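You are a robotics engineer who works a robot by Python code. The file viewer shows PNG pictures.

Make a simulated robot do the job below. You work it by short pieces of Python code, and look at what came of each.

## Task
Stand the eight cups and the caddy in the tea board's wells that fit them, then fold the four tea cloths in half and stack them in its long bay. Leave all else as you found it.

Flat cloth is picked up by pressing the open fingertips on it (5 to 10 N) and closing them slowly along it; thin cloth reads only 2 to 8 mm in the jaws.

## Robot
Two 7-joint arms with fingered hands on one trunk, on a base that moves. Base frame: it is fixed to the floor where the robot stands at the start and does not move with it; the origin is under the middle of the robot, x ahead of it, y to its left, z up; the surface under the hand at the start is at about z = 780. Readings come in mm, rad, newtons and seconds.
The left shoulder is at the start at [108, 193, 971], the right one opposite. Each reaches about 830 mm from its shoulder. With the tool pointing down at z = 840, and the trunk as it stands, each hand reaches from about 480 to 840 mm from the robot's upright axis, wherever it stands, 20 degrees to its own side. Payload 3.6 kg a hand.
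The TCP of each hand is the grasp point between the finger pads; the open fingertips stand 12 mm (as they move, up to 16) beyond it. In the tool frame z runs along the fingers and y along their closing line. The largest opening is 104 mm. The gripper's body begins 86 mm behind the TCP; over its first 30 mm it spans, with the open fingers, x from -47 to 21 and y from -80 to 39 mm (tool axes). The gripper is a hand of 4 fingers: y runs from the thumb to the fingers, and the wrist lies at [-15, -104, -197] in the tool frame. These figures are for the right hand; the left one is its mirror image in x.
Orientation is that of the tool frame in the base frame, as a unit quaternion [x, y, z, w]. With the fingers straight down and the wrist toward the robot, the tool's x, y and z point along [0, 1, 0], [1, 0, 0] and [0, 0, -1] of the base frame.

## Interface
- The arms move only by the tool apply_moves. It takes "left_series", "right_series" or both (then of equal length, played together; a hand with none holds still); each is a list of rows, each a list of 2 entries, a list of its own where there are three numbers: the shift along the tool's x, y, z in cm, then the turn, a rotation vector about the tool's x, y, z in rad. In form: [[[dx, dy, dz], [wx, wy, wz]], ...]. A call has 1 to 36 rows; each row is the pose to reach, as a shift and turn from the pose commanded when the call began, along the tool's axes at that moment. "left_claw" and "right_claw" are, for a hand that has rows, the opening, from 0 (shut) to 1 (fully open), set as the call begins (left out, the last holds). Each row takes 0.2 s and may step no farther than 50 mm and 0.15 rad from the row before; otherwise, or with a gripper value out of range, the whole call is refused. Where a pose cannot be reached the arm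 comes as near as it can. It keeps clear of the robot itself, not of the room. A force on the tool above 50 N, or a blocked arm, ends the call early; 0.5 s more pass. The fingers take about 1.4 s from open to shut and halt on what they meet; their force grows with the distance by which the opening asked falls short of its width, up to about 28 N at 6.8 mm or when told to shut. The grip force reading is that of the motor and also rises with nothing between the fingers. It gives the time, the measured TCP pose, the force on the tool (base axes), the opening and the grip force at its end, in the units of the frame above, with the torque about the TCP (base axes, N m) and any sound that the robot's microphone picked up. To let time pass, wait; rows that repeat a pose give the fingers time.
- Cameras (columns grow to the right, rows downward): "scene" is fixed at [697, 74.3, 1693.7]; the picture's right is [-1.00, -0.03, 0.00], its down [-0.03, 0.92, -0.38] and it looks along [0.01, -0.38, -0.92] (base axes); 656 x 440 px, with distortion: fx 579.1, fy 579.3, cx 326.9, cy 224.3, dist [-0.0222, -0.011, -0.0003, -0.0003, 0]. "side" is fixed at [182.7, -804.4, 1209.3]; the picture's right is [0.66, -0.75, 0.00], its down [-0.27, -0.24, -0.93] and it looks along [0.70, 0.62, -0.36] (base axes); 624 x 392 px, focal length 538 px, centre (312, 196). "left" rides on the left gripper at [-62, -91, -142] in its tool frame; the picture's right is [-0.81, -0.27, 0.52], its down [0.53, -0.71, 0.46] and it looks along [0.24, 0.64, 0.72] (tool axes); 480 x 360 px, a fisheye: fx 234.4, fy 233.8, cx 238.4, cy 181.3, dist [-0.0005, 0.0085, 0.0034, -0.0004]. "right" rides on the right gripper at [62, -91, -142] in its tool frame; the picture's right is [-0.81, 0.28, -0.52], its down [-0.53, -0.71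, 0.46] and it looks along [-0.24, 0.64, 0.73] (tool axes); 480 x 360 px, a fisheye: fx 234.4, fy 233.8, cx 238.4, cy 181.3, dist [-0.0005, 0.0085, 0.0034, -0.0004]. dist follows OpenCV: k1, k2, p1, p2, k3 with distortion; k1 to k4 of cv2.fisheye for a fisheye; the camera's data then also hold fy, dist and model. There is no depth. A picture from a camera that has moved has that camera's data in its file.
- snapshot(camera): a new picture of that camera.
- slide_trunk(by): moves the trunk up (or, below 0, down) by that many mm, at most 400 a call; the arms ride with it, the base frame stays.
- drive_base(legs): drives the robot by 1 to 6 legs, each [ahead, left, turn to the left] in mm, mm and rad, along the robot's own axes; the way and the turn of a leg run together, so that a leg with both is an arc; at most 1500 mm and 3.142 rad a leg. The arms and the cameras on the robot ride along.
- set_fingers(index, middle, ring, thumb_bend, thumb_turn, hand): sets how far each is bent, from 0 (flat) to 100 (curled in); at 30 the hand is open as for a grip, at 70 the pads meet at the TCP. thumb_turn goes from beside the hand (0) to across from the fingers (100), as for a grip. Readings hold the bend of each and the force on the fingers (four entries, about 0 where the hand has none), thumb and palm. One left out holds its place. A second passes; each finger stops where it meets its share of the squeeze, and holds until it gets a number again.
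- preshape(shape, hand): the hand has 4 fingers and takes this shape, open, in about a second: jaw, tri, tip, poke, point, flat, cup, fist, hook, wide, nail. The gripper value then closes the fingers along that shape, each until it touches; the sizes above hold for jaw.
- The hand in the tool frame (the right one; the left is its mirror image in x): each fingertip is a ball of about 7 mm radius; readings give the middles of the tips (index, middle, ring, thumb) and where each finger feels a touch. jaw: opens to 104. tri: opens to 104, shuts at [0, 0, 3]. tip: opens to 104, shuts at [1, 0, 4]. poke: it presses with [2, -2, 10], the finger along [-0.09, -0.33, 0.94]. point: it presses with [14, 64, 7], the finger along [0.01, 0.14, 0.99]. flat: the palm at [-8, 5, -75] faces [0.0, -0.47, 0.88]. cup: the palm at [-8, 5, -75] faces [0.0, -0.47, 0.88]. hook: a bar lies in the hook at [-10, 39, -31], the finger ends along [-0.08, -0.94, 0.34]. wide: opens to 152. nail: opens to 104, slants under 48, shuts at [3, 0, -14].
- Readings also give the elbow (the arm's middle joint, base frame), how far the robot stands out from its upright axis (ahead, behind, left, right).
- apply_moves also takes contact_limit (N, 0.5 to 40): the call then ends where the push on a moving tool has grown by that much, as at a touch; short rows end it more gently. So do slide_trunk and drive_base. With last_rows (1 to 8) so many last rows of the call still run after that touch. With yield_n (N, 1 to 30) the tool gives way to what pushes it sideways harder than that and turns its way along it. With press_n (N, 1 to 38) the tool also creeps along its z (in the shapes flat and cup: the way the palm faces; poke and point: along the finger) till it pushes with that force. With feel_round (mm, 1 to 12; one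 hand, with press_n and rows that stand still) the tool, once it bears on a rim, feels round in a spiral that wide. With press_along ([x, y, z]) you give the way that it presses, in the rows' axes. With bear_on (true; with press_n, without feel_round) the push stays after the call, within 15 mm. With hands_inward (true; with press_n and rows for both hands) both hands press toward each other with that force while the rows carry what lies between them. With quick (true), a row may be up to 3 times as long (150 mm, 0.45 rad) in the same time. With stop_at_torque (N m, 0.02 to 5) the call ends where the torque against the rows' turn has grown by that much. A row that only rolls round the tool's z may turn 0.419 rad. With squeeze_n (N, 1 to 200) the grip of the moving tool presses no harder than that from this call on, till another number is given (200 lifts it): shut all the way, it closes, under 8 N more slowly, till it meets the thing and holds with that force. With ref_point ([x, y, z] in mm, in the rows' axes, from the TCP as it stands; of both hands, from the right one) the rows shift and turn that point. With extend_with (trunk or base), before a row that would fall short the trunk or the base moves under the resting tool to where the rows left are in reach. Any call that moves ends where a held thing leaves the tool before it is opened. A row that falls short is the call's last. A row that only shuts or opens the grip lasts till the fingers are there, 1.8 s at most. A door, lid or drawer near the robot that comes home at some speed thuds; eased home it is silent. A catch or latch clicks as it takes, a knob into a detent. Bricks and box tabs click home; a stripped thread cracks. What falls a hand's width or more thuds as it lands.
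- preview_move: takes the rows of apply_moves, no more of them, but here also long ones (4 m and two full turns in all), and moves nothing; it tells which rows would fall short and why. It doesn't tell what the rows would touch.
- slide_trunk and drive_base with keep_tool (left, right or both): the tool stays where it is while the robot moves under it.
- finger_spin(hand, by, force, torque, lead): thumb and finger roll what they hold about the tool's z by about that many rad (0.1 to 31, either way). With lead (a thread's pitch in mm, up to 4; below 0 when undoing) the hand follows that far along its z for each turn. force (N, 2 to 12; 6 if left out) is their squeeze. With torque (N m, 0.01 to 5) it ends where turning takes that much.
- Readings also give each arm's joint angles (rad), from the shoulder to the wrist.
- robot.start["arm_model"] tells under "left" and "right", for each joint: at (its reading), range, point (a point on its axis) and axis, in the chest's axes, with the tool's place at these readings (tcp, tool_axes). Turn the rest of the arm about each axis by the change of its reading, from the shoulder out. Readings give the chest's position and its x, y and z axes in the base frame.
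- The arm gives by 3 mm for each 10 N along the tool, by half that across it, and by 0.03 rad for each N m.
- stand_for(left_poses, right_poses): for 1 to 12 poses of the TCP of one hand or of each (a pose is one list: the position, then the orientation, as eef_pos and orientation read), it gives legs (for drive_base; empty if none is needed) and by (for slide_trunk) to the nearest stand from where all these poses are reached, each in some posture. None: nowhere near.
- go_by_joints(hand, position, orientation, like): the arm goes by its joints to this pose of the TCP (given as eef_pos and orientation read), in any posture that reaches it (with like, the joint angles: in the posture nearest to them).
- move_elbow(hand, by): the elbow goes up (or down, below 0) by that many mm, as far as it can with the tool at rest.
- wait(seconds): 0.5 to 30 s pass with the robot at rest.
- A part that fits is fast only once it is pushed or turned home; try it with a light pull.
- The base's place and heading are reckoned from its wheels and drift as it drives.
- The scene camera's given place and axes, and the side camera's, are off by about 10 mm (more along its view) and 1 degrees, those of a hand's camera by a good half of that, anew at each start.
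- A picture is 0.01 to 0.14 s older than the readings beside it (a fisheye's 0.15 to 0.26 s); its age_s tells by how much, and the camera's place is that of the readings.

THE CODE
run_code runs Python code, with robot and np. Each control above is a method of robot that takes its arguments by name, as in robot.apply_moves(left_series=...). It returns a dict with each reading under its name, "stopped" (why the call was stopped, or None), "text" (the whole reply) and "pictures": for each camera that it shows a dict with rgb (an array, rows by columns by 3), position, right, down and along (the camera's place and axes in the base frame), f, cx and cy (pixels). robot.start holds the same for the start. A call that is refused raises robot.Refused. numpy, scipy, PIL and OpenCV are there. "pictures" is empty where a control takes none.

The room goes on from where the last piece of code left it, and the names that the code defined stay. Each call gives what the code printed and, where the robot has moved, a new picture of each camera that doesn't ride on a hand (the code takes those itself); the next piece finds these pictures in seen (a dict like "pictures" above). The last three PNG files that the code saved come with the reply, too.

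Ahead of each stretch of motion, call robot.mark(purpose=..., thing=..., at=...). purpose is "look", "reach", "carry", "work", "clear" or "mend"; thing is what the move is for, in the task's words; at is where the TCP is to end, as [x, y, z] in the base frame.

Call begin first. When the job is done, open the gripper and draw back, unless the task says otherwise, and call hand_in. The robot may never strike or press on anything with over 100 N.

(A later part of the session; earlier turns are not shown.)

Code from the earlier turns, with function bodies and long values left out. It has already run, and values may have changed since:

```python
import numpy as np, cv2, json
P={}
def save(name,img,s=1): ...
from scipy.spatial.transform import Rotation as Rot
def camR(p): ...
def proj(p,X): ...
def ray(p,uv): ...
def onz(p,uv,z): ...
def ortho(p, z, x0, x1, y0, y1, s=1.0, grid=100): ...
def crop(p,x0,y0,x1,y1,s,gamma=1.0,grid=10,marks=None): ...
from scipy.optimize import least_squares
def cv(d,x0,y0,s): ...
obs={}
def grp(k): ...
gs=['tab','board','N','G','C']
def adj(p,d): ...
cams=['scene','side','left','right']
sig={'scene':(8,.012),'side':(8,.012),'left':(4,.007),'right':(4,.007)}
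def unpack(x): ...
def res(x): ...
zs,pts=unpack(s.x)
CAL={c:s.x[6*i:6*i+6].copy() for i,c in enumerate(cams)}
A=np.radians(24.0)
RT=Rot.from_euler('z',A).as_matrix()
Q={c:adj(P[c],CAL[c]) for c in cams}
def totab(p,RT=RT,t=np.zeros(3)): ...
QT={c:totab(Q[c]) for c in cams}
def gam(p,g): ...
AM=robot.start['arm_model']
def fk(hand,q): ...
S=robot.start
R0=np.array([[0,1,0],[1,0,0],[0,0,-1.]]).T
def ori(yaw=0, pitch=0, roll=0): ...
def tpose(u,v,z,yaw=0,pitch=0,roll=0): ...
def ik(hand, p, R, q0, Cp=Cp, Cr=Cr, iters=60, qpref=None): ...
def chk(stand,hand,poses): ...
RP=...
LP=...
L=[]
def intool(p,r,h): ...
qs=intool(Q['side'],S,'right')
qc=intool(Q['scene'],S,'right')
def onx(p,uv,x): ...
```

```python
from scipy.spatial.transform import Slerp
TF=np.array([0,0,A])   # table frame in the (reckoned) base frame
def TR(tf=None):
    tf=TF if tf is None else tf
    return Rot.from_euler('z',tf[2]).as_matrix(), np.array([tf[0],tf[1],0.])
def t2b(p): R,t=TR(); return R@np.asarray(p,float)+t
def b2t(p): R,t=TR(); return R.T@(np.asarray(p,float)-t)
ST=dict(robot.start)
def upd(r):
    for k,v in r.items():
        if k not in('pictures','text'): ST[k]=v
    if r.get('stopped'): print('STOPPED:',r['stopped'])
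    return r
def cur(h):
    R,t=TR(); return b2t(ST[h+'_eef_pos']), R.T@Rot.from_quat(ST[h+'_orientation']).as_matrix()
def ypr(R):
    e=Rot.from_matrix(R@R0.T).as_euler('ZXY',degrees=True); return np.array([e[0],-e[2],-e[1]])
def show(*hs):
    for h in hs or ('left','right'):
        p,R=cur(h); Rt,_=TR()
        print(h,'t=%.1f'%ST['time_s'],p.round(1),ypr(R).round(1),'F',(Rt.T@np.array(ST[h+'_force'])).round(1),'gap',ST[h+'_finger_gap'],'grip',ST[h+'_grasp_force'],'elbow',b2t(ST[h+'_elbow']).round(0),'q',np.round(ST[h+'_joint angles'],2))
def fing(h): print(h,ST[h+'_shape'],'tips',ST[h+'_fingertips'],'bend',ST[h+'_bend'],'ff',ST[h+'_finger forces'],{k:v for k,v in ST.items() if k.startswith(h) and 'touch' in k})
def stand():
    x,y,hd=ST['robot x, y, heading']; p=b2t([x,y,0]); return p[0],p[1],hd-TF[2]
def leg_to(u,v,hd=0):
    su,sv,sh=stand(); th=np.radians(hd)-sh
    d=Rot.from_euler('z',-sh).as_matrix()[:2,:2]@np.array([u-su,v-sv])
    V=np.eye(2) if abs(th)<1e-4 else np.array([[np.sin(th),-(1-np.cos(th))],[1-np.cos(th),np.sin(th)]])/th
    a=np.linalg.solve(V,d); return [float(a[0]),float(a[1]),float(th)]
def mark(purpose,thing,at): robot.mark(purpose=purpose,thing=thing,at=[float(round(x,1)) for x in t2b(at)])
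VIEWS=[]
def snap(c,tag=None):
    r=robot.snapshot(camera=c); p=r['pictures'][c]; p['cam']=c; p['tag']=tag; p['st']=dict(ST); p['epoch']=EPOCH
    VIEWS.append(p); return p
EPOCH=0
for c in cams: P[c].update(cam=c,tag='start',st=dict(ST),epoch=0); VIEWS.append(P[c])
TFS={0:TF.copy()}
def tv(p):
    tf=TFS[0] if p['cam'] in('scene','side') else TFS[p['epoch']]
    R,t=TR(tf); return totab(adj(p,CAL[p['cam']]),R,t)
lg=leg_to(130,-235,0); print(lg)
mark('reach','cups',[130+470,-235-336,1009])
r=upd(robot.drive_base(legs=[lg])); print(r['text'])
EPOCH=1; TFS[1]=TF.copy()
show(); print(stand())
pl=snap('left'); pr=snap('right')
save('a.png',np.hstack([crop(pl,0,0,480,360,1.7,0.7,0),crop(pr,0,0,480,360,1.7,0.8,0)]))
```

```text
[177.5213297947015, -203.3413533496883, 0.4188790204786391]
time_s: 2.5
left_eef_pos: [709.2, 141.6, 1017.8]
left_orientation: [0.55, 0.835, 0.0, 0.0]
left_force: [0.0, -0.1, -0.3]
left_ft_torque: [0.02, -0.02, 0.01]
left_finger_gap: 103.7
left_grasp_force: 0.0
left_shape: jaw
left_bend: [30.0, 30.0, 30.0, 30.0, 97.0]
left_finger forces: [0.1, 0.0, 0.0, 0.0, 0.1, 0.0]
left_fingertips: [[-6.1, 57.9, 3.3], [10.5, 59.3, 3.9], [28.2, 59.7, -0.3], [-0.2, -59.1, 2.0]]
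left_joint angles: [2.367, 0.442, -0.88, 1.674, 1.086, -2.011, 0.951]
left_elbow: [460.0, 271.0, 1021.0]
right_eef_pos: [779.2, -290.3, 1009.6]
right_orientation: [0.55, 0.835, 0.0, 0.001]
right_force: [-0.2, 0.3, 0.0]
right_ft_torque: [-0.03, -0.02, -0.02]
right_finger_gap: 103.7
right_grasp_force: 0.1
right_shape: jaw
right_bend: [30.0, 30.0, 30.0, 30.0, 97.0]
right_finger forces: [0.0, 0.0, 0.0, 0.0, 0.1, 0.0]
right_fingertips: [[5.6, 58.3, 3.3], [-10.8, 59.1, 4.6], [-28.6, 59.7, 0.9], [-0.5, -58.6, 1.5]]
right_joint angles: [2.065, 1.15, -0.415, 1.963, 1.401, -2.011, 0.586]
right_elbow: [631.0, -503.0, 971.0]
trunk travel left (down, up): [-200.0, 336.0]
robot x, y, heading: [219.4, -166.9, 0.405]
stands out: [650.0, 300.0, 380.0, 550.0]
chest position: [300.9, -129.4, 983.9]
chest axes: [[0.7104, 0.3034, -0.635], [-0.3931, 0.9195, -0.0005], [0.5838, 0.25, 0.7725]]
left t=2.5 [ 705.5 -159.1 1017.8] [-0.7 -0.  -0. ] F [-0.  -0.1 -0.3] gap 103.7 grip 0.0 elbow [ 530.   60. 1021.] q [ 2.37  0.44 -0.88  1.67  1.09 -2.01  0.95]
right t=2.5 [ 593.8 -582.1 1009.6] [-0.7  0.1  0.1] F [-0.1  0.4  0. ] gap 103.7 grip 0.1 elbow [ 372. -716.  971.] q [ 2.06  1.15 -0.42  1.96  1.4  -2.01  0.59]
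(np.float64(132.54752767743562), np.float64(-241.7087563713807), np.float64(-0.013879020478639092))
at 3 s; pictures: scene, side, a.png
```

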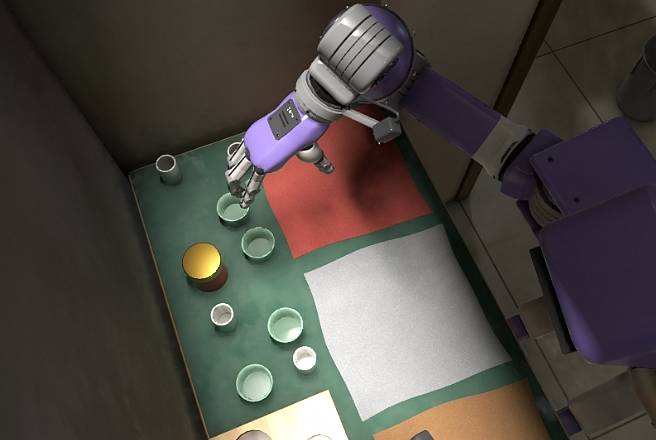

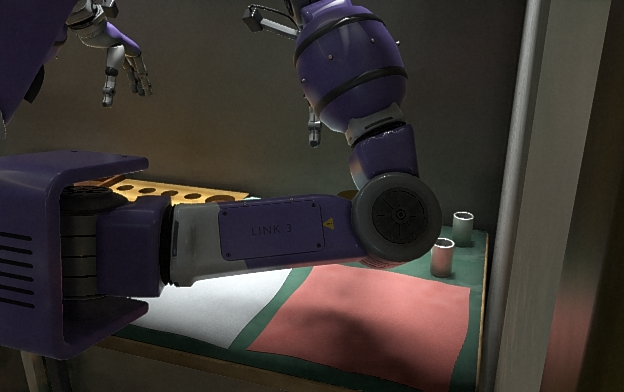

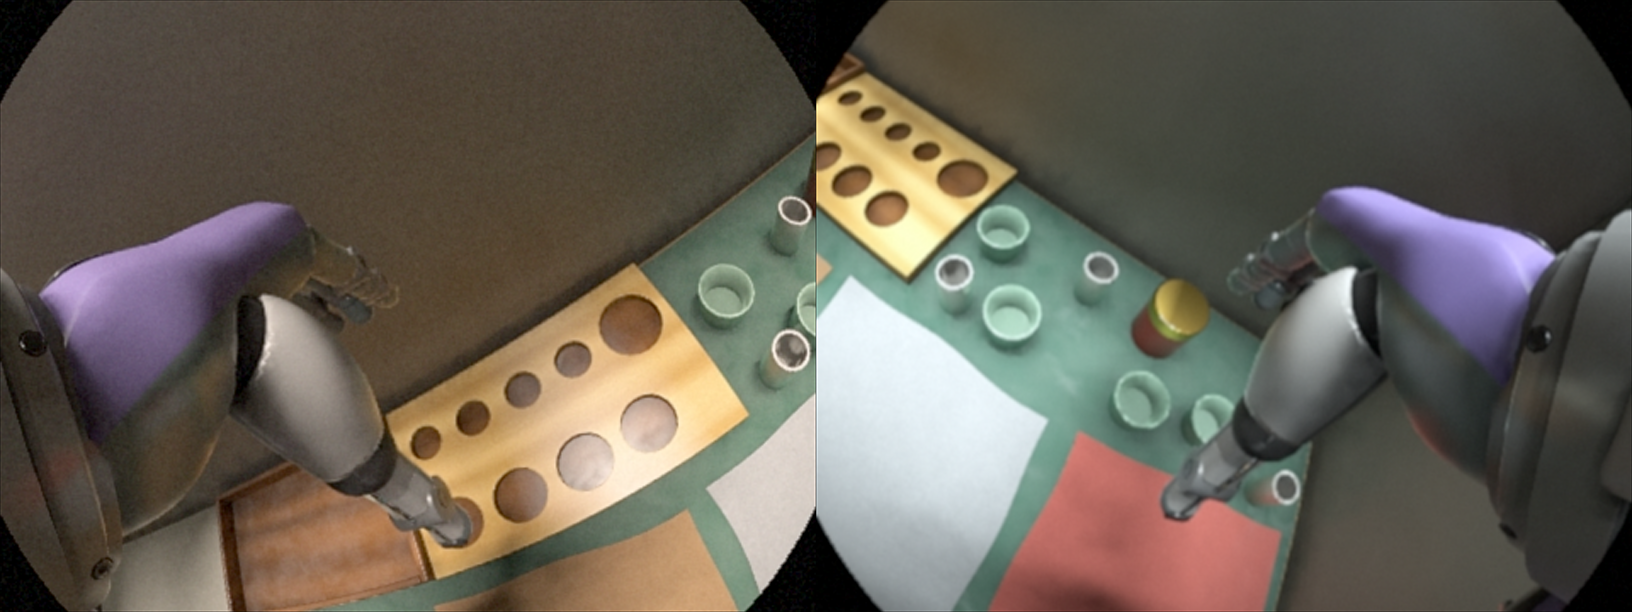

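```python
from scipy.ndimage import map_coordinates, gaussian_filter, gaussian_filter1d
M={k:RT.T@v for k,v in pts.items()}
RAD=dict(n=18,w=25,wc=30.5,N=14.8,G=25,C=28.5)
def rad(k): return RAD['wc'] if k=='wc' else RAD[k[0]]
def circ(c,r,n=60,a0=0,a1=2*np.pi):
    a=np.linspace(a0,a1,n,endpoint=False); return np.asarray(c)+r*np.c_[np.cos(a),np.sin(a),0*a]
def chan(p,kind):
    key='_'+kind
    if key not in p:
        im=p['rgb'].astype(float)
        if kind=='well': g=im[...,1]-0.25*im[...,2]
        elif kind=='gold': g=im[...,0]+0.5*im[...,1]-1.5*im[...,2]
        else: g=im.mean(2)
        p[key]=gaussian_filter(g,0.5)
    return p[key]
def fitc(p,q,c,r,kind,w=3.0,n=72,seek=0):
    U=proj(q,circ(c,r,n)); U2=proj(q,circ(c,r+.5,n)); c0=proj(q,c)
    if (U<-1e3).any(): return None
    Tn=np.roll(U,-1,0)-np.roll(U,1,0); N=np.c_[Tn[:,1],-Tn[:,0]]; N/=np.linalg.norm(N,axis=1)[:,None]
    if ((U2-U)*N).sum()<0: N=-N
    g=chan(p,kind); H,W=g.shape; off=np.zeros(2); dr=0
    def resp(off,s):
        X=U[:,None]+off+N[:,None]*s[None,:,None]
        f=lambda d:map_coordinates(g,[X[...,1]+d*N[:,None,1],X[...,0]+d*N[:,None,0]],order=1,mode='nearest')
        if kind=='well': return f(.8)-f(-.8)
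        if kind=='gold': return f(-.8)-f(.8)
        return f(0)-.5*(f(1.6)+f(-1.6))
    if seek:
        best=-1e9
        for dx in np.arange(-seek,seek+.1,1):
            for dy in np.arange(-seek,seek+.1,1):
                v=np.clip(resp(np.array([dx,dy]),np.array([-.5,.5])).max(1),-10,30).mean()
                if v>best: best=v; off=np.array([dx,dy])
    for it,ww in enumerate([w,1.8,1.3]):
        s=np.arange(-ww,ww+.01,.1)+dr; Rr=gaussian_filter1d(resp(off,s),3,axis=1,mode='nearest'); j=Rr.argmax(1); v=Rr.max(1); d=s[j]
        X=U+off; ok=(j>0)&(j<len(s)-1)&(v>max(4,.3*np.median(v)))&(X[:,0]>2)&(X[:,0]<W-3)&(X[:,1]>2)&(X[:,1]<H-3)
        if ok.sum()<n*.35: return None
        Am=np.c_[N,np.ones(n)][ok]; b=d[ok]; wt=np.ones(len(b))
        for k in range(8):
            x=np.linalg.lstsq(np.vstack([Am*wt[:,None],[0,0,.5]]),np.r_[b*wt,0],rcond=None)[0]; e=b-Am@x; wt=1/np.sqrt(1+(e/.3)**2)
        off=off+x[:2]; dr=x[2]
    inl=(np.abs(e)<.6).sum()/n
    scale=np.mean(((U2-U)*N).sum(1))*2
    return dict(uv=c0+off,off=off,dr=dr/scale,inl=inl,U=U+off+N*dr)
def kind(k): return 'well' if k[0] in 'nw' else ('gold' if k[0]=='C' else 'rim')
CIRC=['n1','n2','n3','n4','w1','w2','w3','w4','wc','N1','N2','N3','N4','G1','G2','G3','G4','C']
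def detect(p,keys=None,seek=4,mininl=.6,verbose=True):
    q=tv(p); p['obs']={}; mk=[]; H,W=p['rgb'].shape[:2]; out=[]
    for k in keys or CIRC:
        if k not in M: continue
        c0=proj(q,M[k])
        if not(3<c0[0]<W-3 and 3<c0[1]<H-3): continue
        f=fitc(p,q,M[k],rad(k),kind(k),seek=seek)
        if f and f['inl']>=mininl:
            p['obs'][k]=f['uv']; mk.append(f['U'][::2]); out.append('%s(%.1f,%.1f r%+.1f %.2f)'%(k,*f['off'],f['dr'],f['inl']))
    if verbose: print(p['cam'],p['tag'],' '.join(out))
    return mk
mks=[detect(p) for p in VIEWS]
save('a.png',crop(pl,200,90,480,360,4,0.8,10,mks[4]))
save('b.png',crop(pr,0,20,320,320,3.6,0.8,10,mks[5]))
```

```text
scene start N1(-0.2,0.0 r+1.1 1.00) N2(-0.3,-0.2 r+1.0 1.00) N3(-0.5,-0.1 r+0.9 1.00) N4(-0.2,-0.1 r+1.0 1.00) G1(-0.1,-0.3 r+0.9 1.00) G2(-0.4,-0.4 r+0.8 1.00) G3(-0.0,-0.2 r+0.8 1.00) G4(-0.1,-0.4 r+0.7 1.00) C(-0.5,-0.7 r+0.9 0.79)
side start n2(-0.1,0.0 r-0.7 1.00) n3(-0.1,-0.1 r-0.6 1.00) n4(-0.1,-0.0 r-0.8 1.00) w3(-0.0,-0.1 r-0.5 1.00) w4(-0.1,-0.1 r-0.5 1.00) wc(-0.0,-0.0 r+0.2 1.00) N1(-0.3,0.2 r+0.8 1.00) N2(-0.1,0.2 r+0.7 1.00) N3(-0.1,-0.2 r+0.8 1.00) N4(-0.2,-0.1 r+0.8 1.00) G1(-0.1,0.2 r+0.1 0.83) G2(-0.1,0.1 r+0.3 1.00) G3(-0.3,-0.0 r+0.4 1.00) G4(-0.1,-0.0 r+0.4 1.00)
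left start n2(-0.3,-0.1 r-0.0 1.00) n3(-0.5,-0.1 r-0.0 1.00) n4(-0.3,-0.2 r-0.1 1.00) w2(-0.4,-0.1 r+0.2 1.00) w3(-0.5,-0.2 r+0.2 1.00) w4(-0.4,-0.2 r+0.1 1.00) wc(-0.3,-0.2 r+0.5 1.00) N1(-0.3,0.2 r+1.0 1.00) N2(-0.2,0.1 r+0.8 1.00) N3(-0.3,-0.0 r+1.0 1.00) N4(-0.1,-0.1 r+0.7 1.00) G1(-0.1,0.1 r+0.1 1.00) G2(-0.2,-0.2 r+0.3 1.00) G3(-0.0,0.0 r+0.0 1.00) G4(0.0,-0.0 r-0.1 1.00) C(-0.2,0.0 r+1.8 0.75)
right start n1(-0.0,-0.1 r-1.8 1.00) n2(0.1,0.1 r-1.3 1.00) n3(0.2,-0.0 r-1.5 1.00) n4(0.2,0.0 r-1.4 1.00) w1(0.1,-0.2 r-1.2 0.97) w2(0.1,0.0 r-1.0 1.00) w3(0.1,-0.1 r-0.9 1.00) w4(0.0,-0.0 r-0.7 1.00) wc(0.2,0.0 r-0.5 1.00) N1(-0.2,0.1 r+0.8 1.00) N2(0.0,0.2 r+0.6 1.00) N3(-0.1,0.1 r+1.1 1.00) N4(0.1,0.1 r+0.9 0.75) G1(0.0,0.3 r-0.6 1.00) G2(0.0,0.3 r-0.5 1.00) G3(-0.1,0.2 r-0.4 1.00) G4(0.0,0.2 r-0.7 1.00) C(-3.5,5.6 r-2.2 0.69)
left None n1(1.4,-1.3 r+0.2 1.00) n2(2.5,-1.1 r+0.3 1.00) n3(2.6,-1.3 r+0.6 1.00) n4(3.2,-1.3 r+0.6 1.00) w1(1.6,-1.0 r+0.4 0.61) w2(2.8,-0.7 r+0.6 1.00) w3(3.1,-0.9 r+1.2 0.94) w4(3.4,-0.7 r+0.9 0.96) wc(3.4,-1.3 r+1.0 1.00) N1(3.7,-0.4 r+1.0 1.00) N2(3.7,-0.7 r+1.0 1.00) G1(3.7,-0.8 r+0.8 1.00)
right None n1(1.5,0.3 r-1.2 1.00) n2(1.3,0.8 r-0.9 1.00) n3(1.5,0.8 r-0.6 1.00) n4(1.6,1.1 r-0.5 1.00) w3(1.2,1.1 r-0.3 1.00) w4(1.1,1.6 r+0.0 1.00) wc(1.7,1.5 r+0.5 1.00) N1(1.3,2.7 r+1.2 1.00) N2(2.3,2.7 r+1.1 1.00) N4(2.8,4.2 r+0.9 1.00) G1(1.5,2.3 r+0.8 1.00) G2(1.9,3.1 r+1.0 1.00) G3(2.3,3.8 r+1.0 1.00) C(3.2,3.3 r+1.6 0.81)
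at 3 s; pictures: a.png, b.png
```

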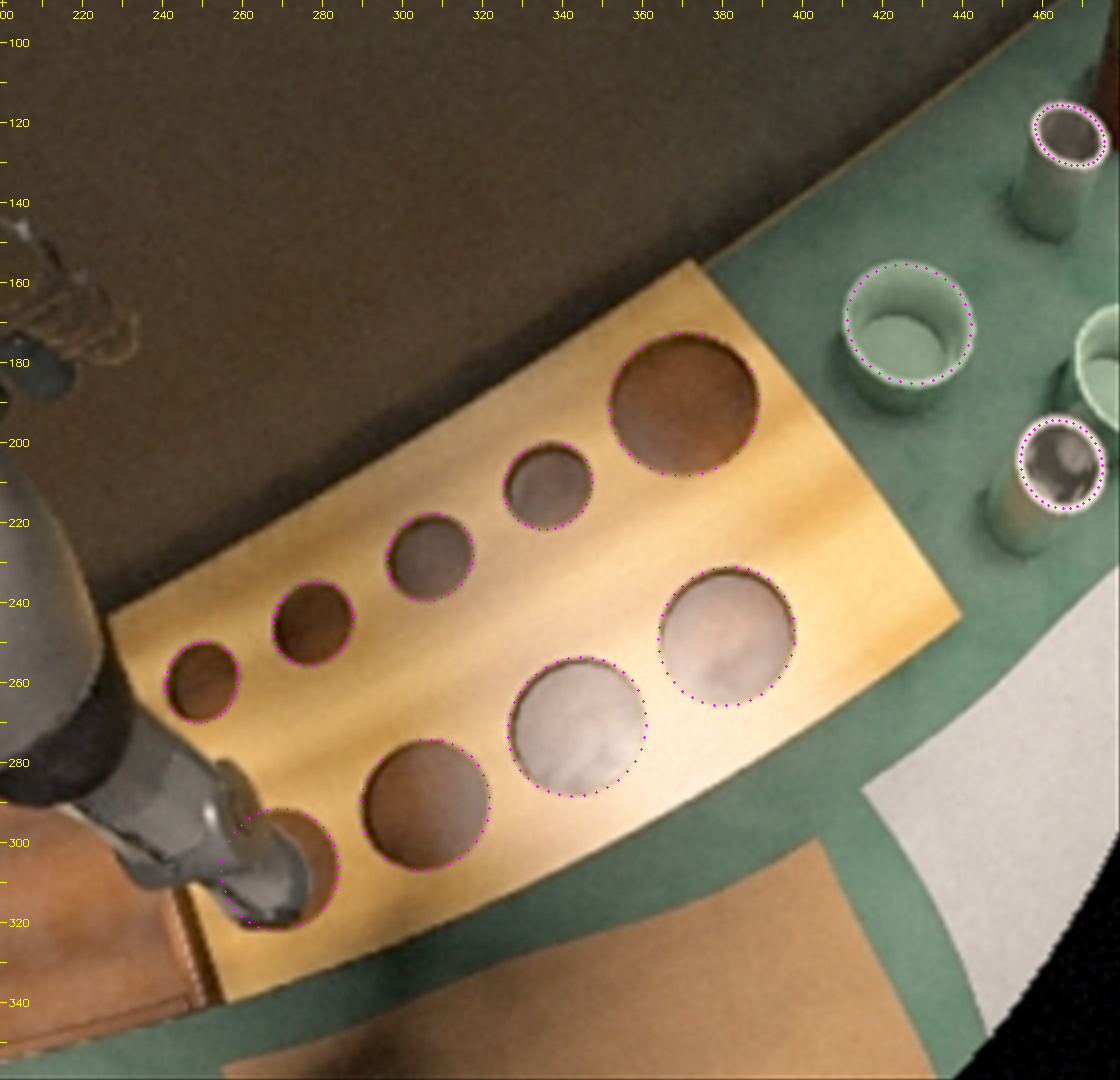

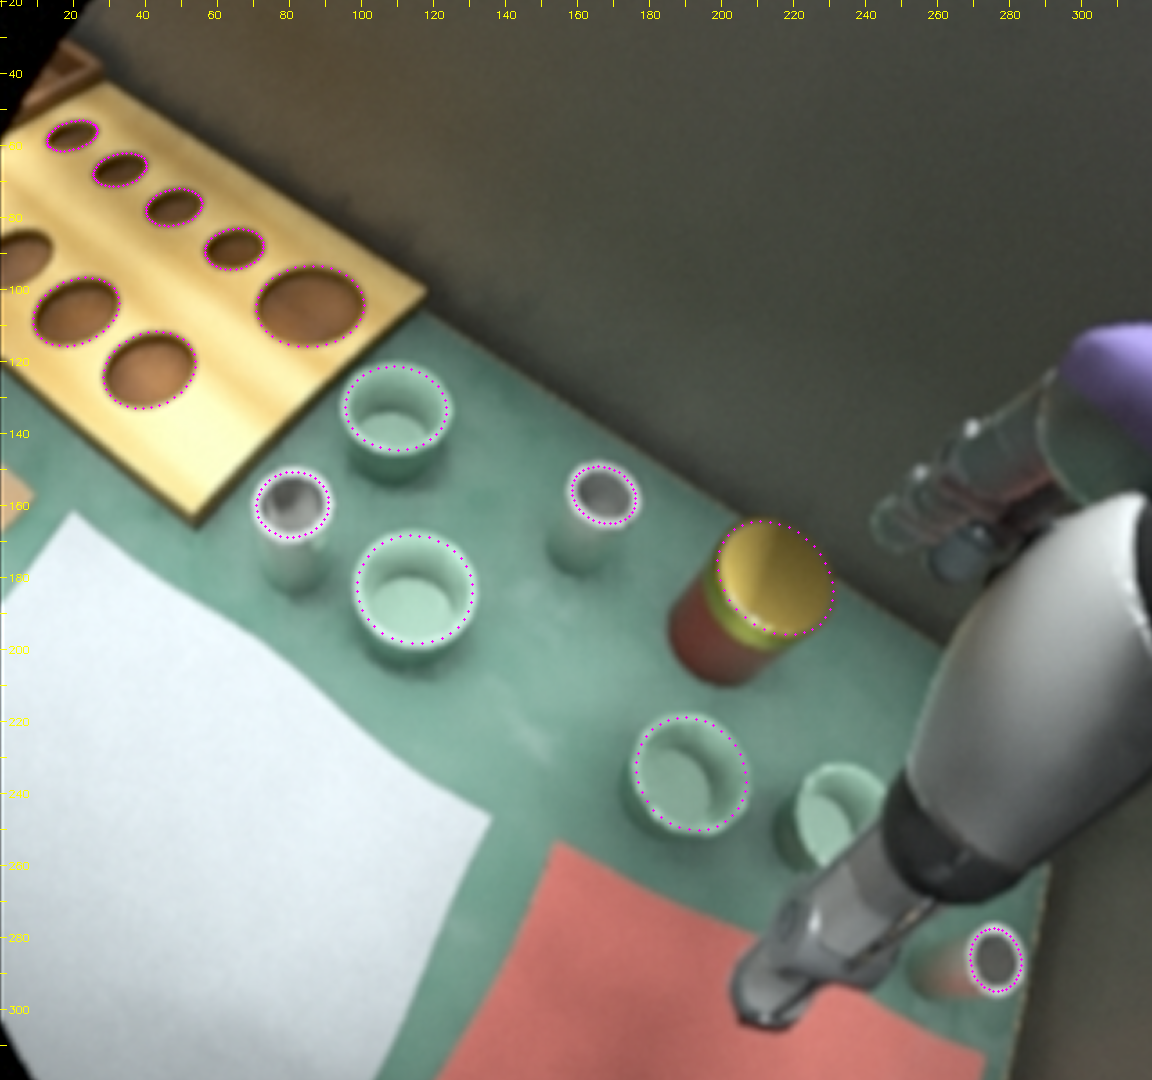

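```python
for p in VIEWS[:4]:
    for k,v in obs[p['cam']].items():
        if k not in CIRC: p['obs'][k]=np.array(v)
VIEWS[3]['obs'].pop('C'); VIEWS[4]['obs'].pop('w1')
VIEWS[0]['obs']['C']=np.array(obs['scene']['C'])
ZS=dict(zs); VC={}
def BA(verbose=True,zt=(781,6)):
    vs=[p for p in VIEWS if p.get('obs')]
    nm=sorted({k for p in vs for k in p['obs']}); ep=sorted({p['epoch'] for p in vs if p['cam'] in('left','right')}-{0})
    hv=[i for i,p in enumerate(vs) if p['cam'] in('left','right')]
    x0=np.r_[np.concatenate([CAL[c] for c in cams]),[ZS[g] for g in gs],np.ravel([M[k][:2] for k in nm]),np.ravel([TFS[e] for e in ep]),np.zeros(6*len(hv))]
    a=29; b=a+2*len(nm); c_=b+3*len(ep); idx={k:i for i,k in enumerate(nm)}; gi=np.array([gs.index(grp(k)) for k in nm])
    def res(x):
        X=np.c_[x[a:b].reshape(-1,2),x[24:29][gi]]; tf={0:TFS[0]}; tf.update({e:x[b+3*i:b+3*i+3] for i,e in enumerate(ep)}); r=[]
        for i,p in enumerate(vs):
            d=x[6*cams.index(p['cam']):][:6].copy()
            if i in hv: d+=x[c_+6*hv.index(i):][:6]
            R,t=TR(tf[p['epoch']] if i in hv else tf[0]); q=adj(p,d); ks=list(p['obs'])
            sg=np.array([.2 if (k in CIRC and k!='C') else .6 for k in ks])[:,None]
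            r.append(((proj(q,X[[idx[k] for k in ks]]@R.T+t)-np.array([p['obs'][k] for k in ks]))/sg).ravel())
        for i,c in enumerate(cams): r+= [x[6*i:6*i+3]/sig[c][0],x[6*i+3:6*i+6]/sig[c][1]]
        e=x[c_:].reshape(-1,6); r+=[(e[:,:3]/.5).ravel(),(e[:,3:]/.0015).ravel(),[(x[24]-zt[0])/zt[1]]]
        for i,e in enumerate(ep): r.append((tf[e]-TFS[0])/[30,30,.04])
        return np.concatenate(r)
    s=least_squares(res,x0,loss='soft_l1',x_scale='jac'); x=s.x
    for i,c in enumerate(cams): CAL[c]=x[6*i:6*i+6].copy()
    ZS.update(zip(gs,x[24:29]))
    for k in nm: M[k]=np.r_[x[a+2*idx[k]:a+2*idx[k]+2],ZS[grp(k)]]
    for i,e in enumerate(ep): TFS[e]=x[b+3*i:b+3*i+3].copy()
    TF[:]=TFS[EPOCH]
    if verbose:
        sd=np.sqrt(np.diag(np.linalg.pinv(s.jac.T@s.jac)))
        print('rms',np.sqrt(np.mean(s.fun**2)).round(2),{k:round(float(v),1) for k,v in ZS.items()},sd[24].round(1),'TF',TF[:2].round(1),np.degrees(TF[2]).round(2))
        for i,c in enumerate(cams): print(' ',c,CAL[c][:3].round(1),np.degrees(CAL[c][3:]).round(2),'sd',sd[6*i:6*i+3].round(1))
        print(' ',{k:M[k][:2].round(1).tolist() for k in CIRC if k in M})
BA()
def dense(start,vias,rb=40):
    Pp=[np.asarray(start[0],float)]+[np.asarray(v[0],float) for v in vias]; Rs=[start[1]]+[v[1] for v in vias]
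    L=np.array([max(np.linalg.norm(Pp[i+1]-Pp[i]),1e-3) for i in range(len(vias))]); cs=np.r_[0,np.cumsum(L)]
    s=np.linspace(0,cs[-1],600); X=np.c_[[np.interp(s,cs,[p[j] for p in Pp]) for j in range(3)]].T
    rv=np.array([Rot.from_matrix(R@Rs[0].T).as_rotvec() for R in Rs]); W=np.c_[[np.interp(s,cs,rv[:,j]) for j in range(3)]].T
    for i in range(1,len(Pp)-1):
        r=vias[i-1][2] if len(vias[i-1])>2 else rb
        r=min(r,L[i-1]*(1 if i==1 else .5),L[i]*(1 if i==len(Pp)-2 else .5))
        if r<=0: continue
        m=np.abs(s-cs[i])<r; t=((s[m]-cs[i]+r)/(2*r))[:,None]
        for Y,K in((X,np.array(Pp)),(W,rv)):
            a=K[i]+(K[i-1]-K[i])*r/L[i-1]; b=K[i]+(K[i+1]-K[i])*r/L[i]
            Y[m]=(1-t)**2*a+2*t*(1-t)*K[i]+t*t*b
    return X,W,Rs[0]
def timing(n,ramp=2.0):
    t=np.linspace(0,n,400); r=min(ramp,n/2); v=np.minimum(1,np.minimum(t,n-t)/r+.12); c=np.r_[0,np.cumsum((v[1:]+v[:-1])/2)]
    return np.interp(np.arange(1,n+1),t,c/c[-1])
def plan(paths,step=42,rstep=.125,rb=40,n=None,ramp=2.0):
    D={h:dense(cur(h),v,rb) for h,v in paths.items()}; C={}
    for h,(X,W,_) in D.items():
        C[h]=np.r_[0,np.cumsum(np.maximum(np.linalg.norm(np.diff(X,axis=0),axis=1)/step,np.linalg.norm(np.diff(W,axis=0),axis=1)/rstep)+1e-9)]
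    need=max(c[-1] for c in C.values())
    if n is None:
        n=max(1,int(np.ceil(need)))
        while np.diff(np.r_[0,timing(n,ramp)]).max()*need>1: n+=1
    f=timing(n,ramp); out={}
    for h,(X,W,Rs) in D.items():
        c=C[h]/C[h][-1]
        out[h]=[(np.array([np.interp(a,c,X[:,j]) for j in range(3)]),Rot.from_rotvec([np.interp(a,c,W[:,j]) for j in range(3)]).as_matrix()@Rs) for a in f]
    return out
def torows(h,poses):
    p0,Rc=cur(h)
    return [[[float(x) for x in Rc.T@(p-p0)/10],[float(x) for x in Rot.from_matrix(Rc.T@R).as_rotvec()]] for p,R in poses]
def run(pl,claw=None,preview=True,**kw):
    a={h+'_series':torows(h,v) for h,v in pl.items()}
    if preview:
        t=robot.preview_move(**a)['text']
        if not t.startswith('every row is in reach'): raise RuntimeError(t)
    for h,c in (claw or {}).items(): a[h+'_claw']=float(c)
    r=upd(robot.apply_moves(**a,**kw))
    for l in r['text'].split('\n'):
        if 'sound' in l or 'heard' in l or 'short' in l: print('  >>',l)
    return r
def go(paths,claw=None,step=42,rb=40,n=None,hold=0,ramp=2.0,**kw):
    pl=plan(paths,step=step,rb=rb,n=n,ramp=ramp)
    for h in pl: pl[h]+= [pl[h][-1]]*hold
    return run(pl,claw,**kw)
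show(); print(stand())
```

```text
rms 0.42 {'tab': 782.5, 'board': 800.8, 'N': 836.5, 'G': 819.1, 'C': 852.2} 4.3 TF [-1.3 -0.1] 23.59
  scene [-6.6 -2.4  2.2] [ 1.22 -0.64  0.33] sd [5.5 4.4 5.2]
  side [-5.1 -3.   2.3] [-0.01 -0.58 -0.06] sd [5.1 3.7 5.8]
  left [-1.1  0.3  5.7] [ 0.13 -0.36 -0.34] sd [3.3 3.  3.9]
  right [ 1.8  5.2 -3. ] [-0.07  0.24 -0.04] sd [3.  3.6 3.5]
  {'n1': [771.9, -61.1], 'n2': [771.8, -117.3], 'n3': [771.7, -173.5], 'n4': [771.7, -229.7], 'w1': [681.0, -66.5], 'w2': [681.2, -130.2], 'w3': [680.9, -194.4], 'w4': [680.9, -258.5], 'wc': [769.4, -295.1], 'N1': [652.0, -386.9], 'N2': [744.4, -496.0], 'N3': [752.2, -782.9], 'N4': [631.2, -759.3], 'G1': [733.4, -384.8], 'G2': [660.6, -448.7], 'G3': [654.2, -593.1], 'G4': [671.6, -670.5], 'C': [746.1, -583.3]}
left t=2.5 [ 707.9 -154.5 1017.8] [-0.3 -0.  -0. ] F [-0.  -0.1 -0.3] gap 103.7 grip 0.0 elbow [ 531.   64. 1021.] q [ 2.37  0.44 -0.88  1.67  1.09 -2.01  0.95]
right t=2.5 [ 599.2 -578.3 1009.6] [-0.3  0.1  0.1] F [-0.1  0.4  0. ] gap 103.7 grip 0.1 elbow [ 378. -714.  971.] q [ 2.06  1.15 -0.42  1.96  1.4  -2.01  0.59]
(np.float64(135.53380625767332), np.float64(-241.21257034850655), np.float64(-0.006643965455230216))
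at 3 s; pictures: none, as the robot has not moved
```

```python
mark('reach','narrow cup',[652,-387,885])
r=upd(robot.preshape(shape='tri',hand='right')); fing('right')
r=go({'right':[([650,-400,940],ori(8)),([652,-387,885],ori(10))],'left':[([620,130,945],ori(-18))]},claw={'right':0.56})
show(); fing('right')
pl=snap('left','park'); pr=snap('right','preN1')
save('a.png',crop(pl,0,0,480,360,2.4,0.7,20,detect(pl)))
save('b.png',crop(pr,0,0,480,360,2.4,0.8,20,detect(pr,seek=7)))
```

```text
right tri tips [[8.6, 58.5, 2.8], [-9.1, 58.5, 3.6], [-25.4, -7.0, -51.9], [0.0, -60.1, 1.8]] bend [31.0, 30.0, 93.0, 30.0, 97.0] ff [0.1, 0.0, 0.0, 0.0, 0.0, 0.1] {}
left t=5.7 [620.5 130.6 945.4] [-18.    0.1   0.1] F [-0.1  0.3 -0.2] gap 103.7 grip 0.0 elbow [298. 261. 985.] q [ 2.14  1.48 -0.87  1.89  1.67 -1.49  0.13]
right t=5.7 [ 651.6 -386.9  884.9] [10.  -0.2  0.1] F [-0.1  0.2  0.2] gap 57.8 grip 0.0 elbow [ 458. -657.  946.] q [ 2.06  0.86 -0.93  2.17  1.17 -1.71  0.95]
right tri tips [[8.5, 35.7, 3.8], [-9.4, 35.9, 4.2], [-24.5, -7.3, -55.2], [0.0, -37.3, 2.4]] bend [48.0, 47.0, 95.0, 48.0, 100.0] ff [0.0, 0.0, 0.1, 0.0, 0.0, 0.1] {}
left park n1(-1.9,1.2 r-0.0 1.00) n2(-1.7,1.2 r-0.0 1.00) n3(-1.5,1.2 r+0.0 1.00) n4(-1.3,1.1 r-0.2 1.00) w1(-2.8,1.6 r+0.1 1.00) w2(-2.1,1.5 r+0.2 1.00) w3(-1.8,1.3 r+0.0 1.00) w4(-1.3,1.2 r+0.1 1.00) wc(-1.1,1.1 r+0.5 1.00) N1(-0.8,0.9 r+1.7 0.69) G1(-0.9,1.1 r-0.0 1.00)
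right preN1 n1(2.3,0.9 r-0.6 1.00) n2(2.5,0.9 r-0.5 1.00) n3(2.5,1.1 r-0.3 1.00) n4(2.6,1.1 r-0.3 1.00) w1(2.7,0.6 r-0.3 1.00) w2(2.9,1.0 r-0.1 1.00) w3(3.3,1.0 r-0.1 1.00) w4(3.4,1.2 r-0.0 1.00) wc(2.5,1.1 r+0.3 1.00) N1(3.8,0.3 r+0.9 0.71) N3(0.3,0.0 r+0.5 0.83) G1(2.8,0.6 r+0.6 0.71) G3(1.2,-0.5 r+0.2 1.00) G4(0.7,-0.5 r+0.0 1.00) C(-8.8,3.0 r-0.6 0.61)
at 6 s; pictures: scene, side, a.png, b.png
```

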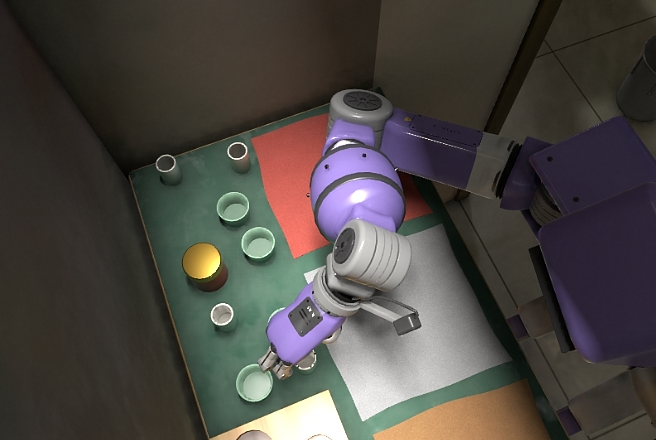

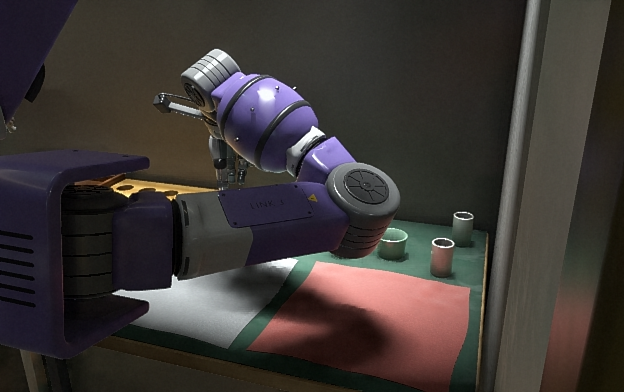

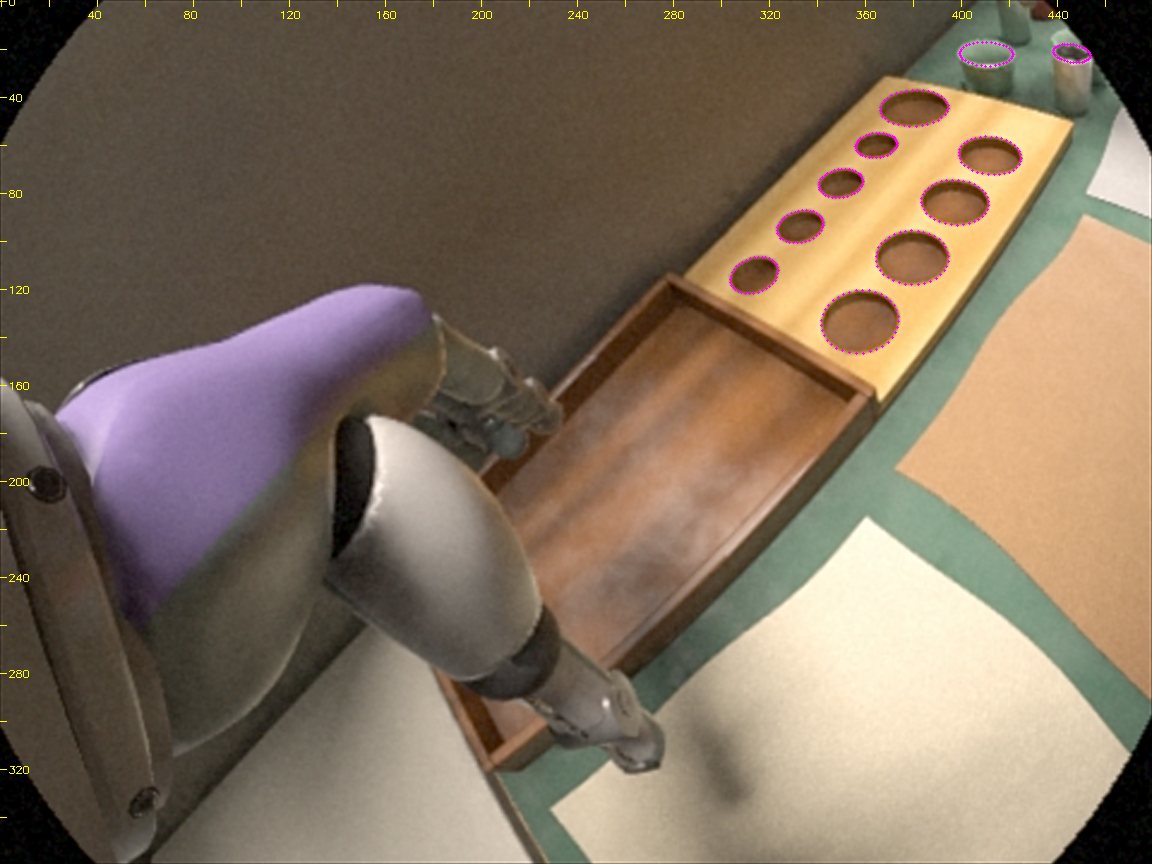

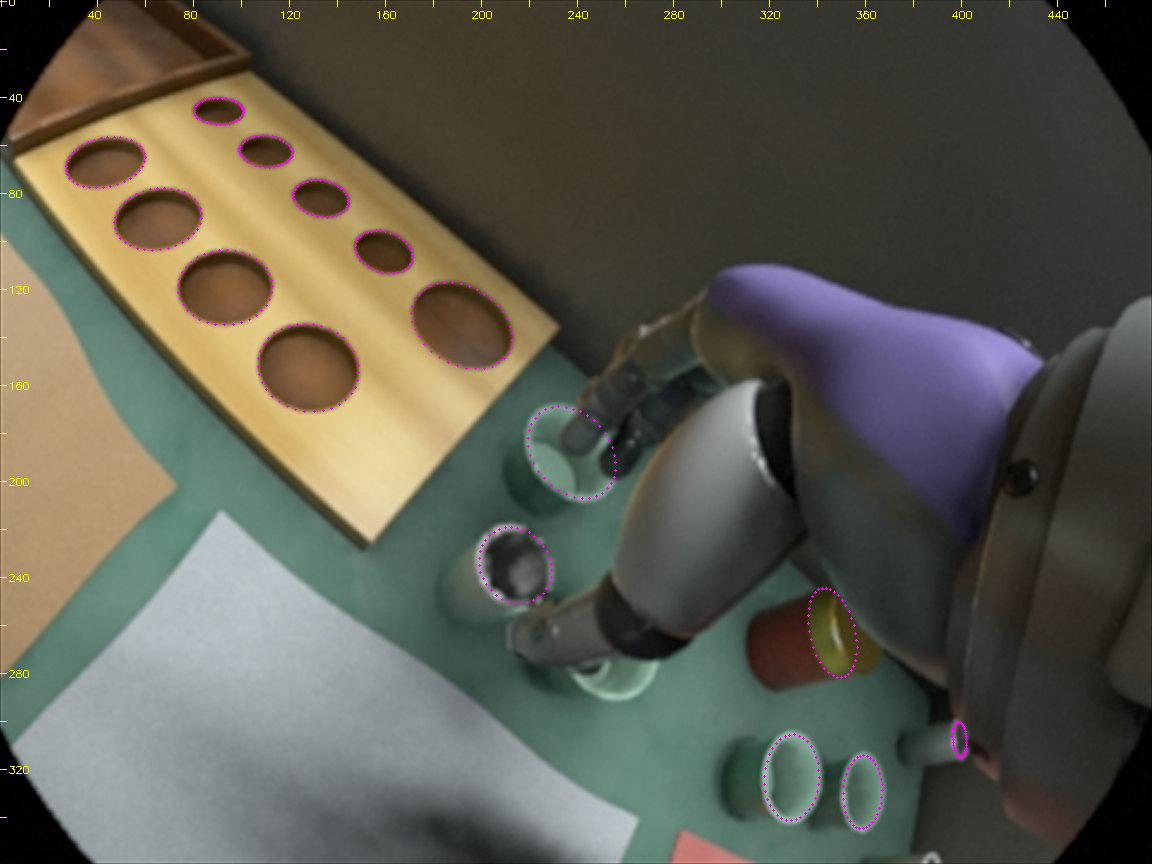

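```python
pr['obs'].pop('C'); pr['obs'].pop('N3'); pl['obs'].pop('N1')
RAD.update(N=15.7,G=25.6,n=18.1,w=25.2,wc=31)
BA(); show('right')
mk=detect(pr,keys=['n1','n2','n3','n4','w1','w2','w3','w4','wc','N1','G1','G3','G4'],seek=1)
q=tv(pr); p0,Rc=cur('right')
tips=np.array(ST['right_fingertips'])@Rc.T+p0
save('a.png',crop(pr,160,140,320,300,6,0.7,10,mk+[proj(q,t) for t in tips]+[proj(q,circ(np.r_[M['N1'][:2],ZS['tab']],16))]))
```

```text
rms 0.48 {'tab': 780.9, 'board': 799.1, 'N': 835.0, 'G': 817.6, 'C': 850.8} 3.1 TF [-2.6  5.1] 23.52
  scene [-15.8  -1.8   2.9] [ 1.24 -0.52  0.66] sd [4.3 4.  3.4]
  side [-4.9 -4.   6.9] [-0.04 -0.25  0.06] sd [3.9 3.3 4. ]
  left [-4.  -4.7 13. ] [ 0.32 -0.18 -0.15] sd [2.5 2.5 3. ]
  right [ 0.9 -1.   1.2] [-0.3   0.44  0.19] sd [2.6 2.7 2.9]
  {'n1': [781.5, -65.3], 'n2': [781.0, -121.5], 'n3': [780.6, -177.7], 'n4': [780.2, -233.8], 'w1': [691.0, -69.5], 'w2': [690.4, -133.8], 'w3': [689.8, -198.0], 'w4': [689.3, -262.2], 'wc': [777.6, -299.2], 'N1': [659.8, -390.4], 'N2': [751.5, -500.1], 'N3': [757.6, -787.4], 'N4': [636.7, -763.0], 'G1': [741.2, -388.8], 'G2': [667.9, -452.3], 'G3': [660.6, -596.8], 'G4': [677.6, -674.4], 'C': [752.7, -587.5]}
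right t=5.7 [ 651.1 -391.3  884.9] [10.  -0.2  0.1] F [-0.1  0.2  0.2] gap 57.8 grip 0.0 elbow [ 458. -662.  946.] q [ 2.06  0.86 -0.93  2.17  1.17 -1.71  0.95]
right preN1 n1(0.5,0.3 r-0.7 1.00) n2(0.6,0.3 r-0.5 1.00) n3(0.6,0.4 r-0.4 1.00) n4(0.6,0.4 r-0.4 1.00) w1(0.6,0.4 r-0.4 1.00) w2(0.6,0.4 r-0.3 1.00) w3(0.8,0.5 r-0.2 1.00) w4(0.8,0.6 r-0.1 1.00) wc(0.6,0.4 r-0.0 1.00) N1(1.2,0.5 r+0.3 0.72) G1(0.8,0.3 r+0.3 0.74) G3(0.4,0.2 r-0.1 1.00) G4(0.3,0.2 r-0.3 1.00)
at 6 s; pictures: a.png
```

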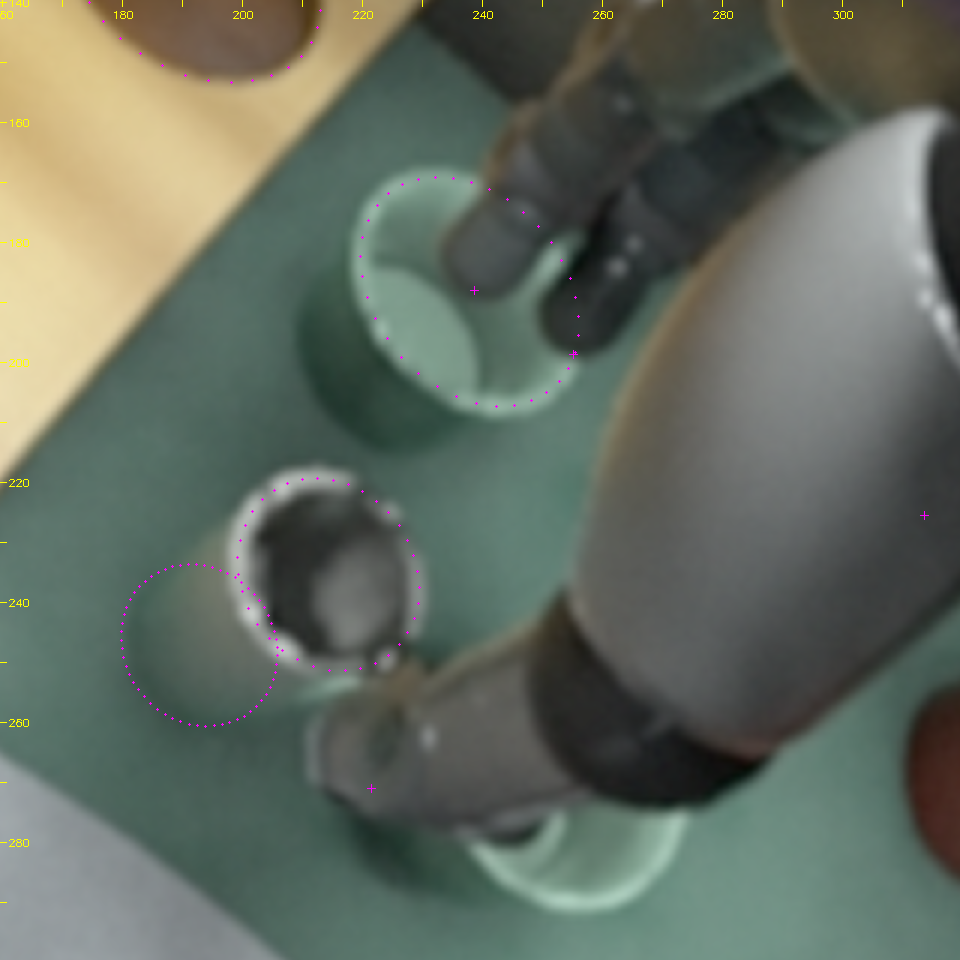

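```python
for c,old in (('right',pr),('left',pl)):
    r=robot.snapshot(camera=c); p=r['pictures'][c]; print({k:v for k,v in r.items() if k not in('pictures',)}); print(p['age_s'],old['age_s'],p['position'],old['position'])
    p.update(cam=c,tag='again',st=dict(ST),epoch=EPOCH); detect(p,keys=list(old['obs']),seek=2)
    print({k:(p['obs'][k]-old['obs'][k]).round(2).tolist() for k in p['obs']})
for p in VIEWS:
    if p['cam'] in ('left','right'):
        q=intool(p,p['st'],p['cam']); print(p['cam'],p['tag'],q['position'].round(1),q['along'].round(4),q['right'].round(4),p['st']['robot x, y, heading'],p['st']['chest position'])
```

```text
{'stopped': None, 'text': 'taken', 'taken': ''}
0.177 0.177 [ 641.3  -91.2 1027.9] [ 641.3  -91.2 1027.9]
right again n1(0.5,0.3 r-0.7 1.00) n2(0.6,0.3 r-0.5 1.00) n3(0.6,0.4 r-0.4 1.00) n4(0.5,0.4 r-0.3 1.00) w1(0.6,0.4 r-0.4 1.00) w2(0.6,0.4 r-0.3 1.00) w3(0.8,0.5 r-0.2 1.00) w4(0.8,0.6 r-0.1 1.00) wc(0.6,0.4 r+0.0 1.00) N1(1.2,0.5 r+0.3 0.74) G1(0.8,0.3 r+0.2 0.74) G3(0.4,0.2 r-0.1 1.00) G4(0.3,0.1 r-0.3 1.00)
{'n1': [0.01, -0.02], 'n2': [0.01, -0.01], 'n3': [0.01, 0.01], 'n4': [-0.04, -0.02], 'w1': [-0.01, 0.01], 'w2': [-0.0, -0.01], 'w3': [-0.0, 0.01], 'w4': [0.0, 0.0], 'wc': [-0.01, 0.01], 'N1': [0.03, -0.02], 'G1': [-0.02, 0.01], 'G3': [-0.01, -0.01], 'G4': [-0.0, -0.01]}
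{'stopped': None, 'text': 'taken', 'taken': ''}
0.22 0.22 [ 430.4  297.4 1087.6] [ 430.4  297.4 1087.6]
left again n1(0.1,0.3 r-0.1 1.00) n2(0.2,0.3 r-0.1 1.00) n3(0.2,0.3 r-0.1 1.00) n4(0.3,0.3 r-0.3 1.00) w1(0.0,0.4 r-0.1 1.00) w2(0.0,0.4 r-0.1 1.00) w3(0.1,0.3 r-0.2 1.00) w4(0.2,0.3 r-0.2 1.00) wc(0.3,0.2 r-0.0 1.00) G1(0.4,0.4 r-0.7 1.00)
{'n1': [0.01, 0.02], 'n2': [-0.02, -0.01], 'n3': [-0.01, -0.01], 'n4': [0.02, 0.02], 'w1': [-0.0, -0.02], 'w2': [-0.01, -0.02], 'w3': [0.0, -0.01], 'w4': [-0.0, 0.01], 'wc': [0.0, -0.02], 'G1': [0.02, 0.01]}
left start [ -62.2  -90.9 -142. ] [0.2451 0.6446 0.7242] [-0.81   -0.2742  0.5184] [-0.0, -1.0, 0.0] [93.0, -0.0, 983.8]
right start [  62.7  -90.3 -142.6] [-0.2433  0.6442  0.7251] [-0.8115  0.2743 -0.516 ] [-0.0, -1.0, 0.0] [93.0, -0.0, 983.8]
left None [ -61.9  -91.  -142. ] [0.2435 0.6456 0.7238] [-0.8098 -0.2753  0.518 ] [219.4, -166.9, 0.405] [300.9, -129.4, 983.9]
right None [  62.3  -90.4 -142.5] [-0.2425  0.6457  0.7241] [-0.8109  0.2747 -0.5165] [219.4, -166.9, 0.405] [300.9, -129.4, 983.9]
left park [ -62.1  -91.  -142.2] [0.2449 0.6445 0.7244] [-0.8099 -0.2749  0.5183] [219.7, -167.2, 0.406] [301.8, -130.0, 984.7]
right preN1 [  62.4  -90.1 -142.8] [-0.2432  0.6445  0.7249] [-0.8112  0.2746 -0.5162] [219.7, -167.2, 0.406] [301.8, -130.0, 984.7]
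at 6 s; pictures: none, as the robot has not moved
```

```python
def ball(q,c,r=7,n=30):
    d=c-q['position']; d/=np.linalg.norm(d); a=np.cross(d,[0.3,0.2,1]); a/=np.linalg.norm(a); b=np.cross(d,a); t=np.linspace(0,2*np.pi,n,endpoint=False)
    return proj(q,c+r*(np.outer(np.cos(t),a)+np.outer(np.sin(t),b)))
def tipview(p,cal=None):
    h=p['cam']; q=intool(adj(p,np.zeros(6) if cal is None else cal),p['st'],h); T=np.array(p['st'][h+'_fingertips'])
    return [ball(q,t) for t in T],proj(q,T)
ims=[]
for p,box in ((VIEWS[3],(230,140,290,200)),(VIEWS[3],(185,260,245,320)),(pr,(220,160,280,220)),(pr,(195,235,255,295))):
    b,u=tipview(p); ims.append(crop(p,*box,6.5,0.7,5,b)); print(u.round(1).tolist())
save('a.png',np.hstack(ims)); ims=[]
for p,box in ((VIEWS[2],(190,145,250,205)),(VIEWS[2],(235,275,295,335)),(VIEWS[4],(190,145,250,205)),(pl,(235,275,295,335))):
    b,u=tipview(p); ims.append(crop(p,*box,6.5,0.6,5,b)); print(u.round(1).tolist())
save('b.png',np.hstack(ims))
```

```text
[[251.2, 171.3], [264.4, 180.8], [281.2, 188.4], [216.4, 297.9]]
[[251.2, 171.3], [264.4, 180.8], [281.2, 188.4], [216.4, 297.9]]
[[241.4, 188.0], [257.7, 198.6], [315.9, 224.9], [224.2, 270.0]]
[[241.4, 188.0], [257.7, 198.6], [315.9, 224.9], [224.2, 270.0]]
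[[226.5, 170.2], [212.5, 179.1], [195.5, 186.7], [262.4, 297.1]]
[[226.5, 170.2], [212.5, 179.1], [195.5, 186.7], [262.4, 297.1]]
[[226.5, 170.3], [212.5, 179.2], [195.5, 186.8], [262.7, 297.1]]
[[226.6, 170.2], [212.6, 179.1], [195.6, 186.7], [262.6, 296.9]]
at 6 s; pictures: a.png, b.png
```

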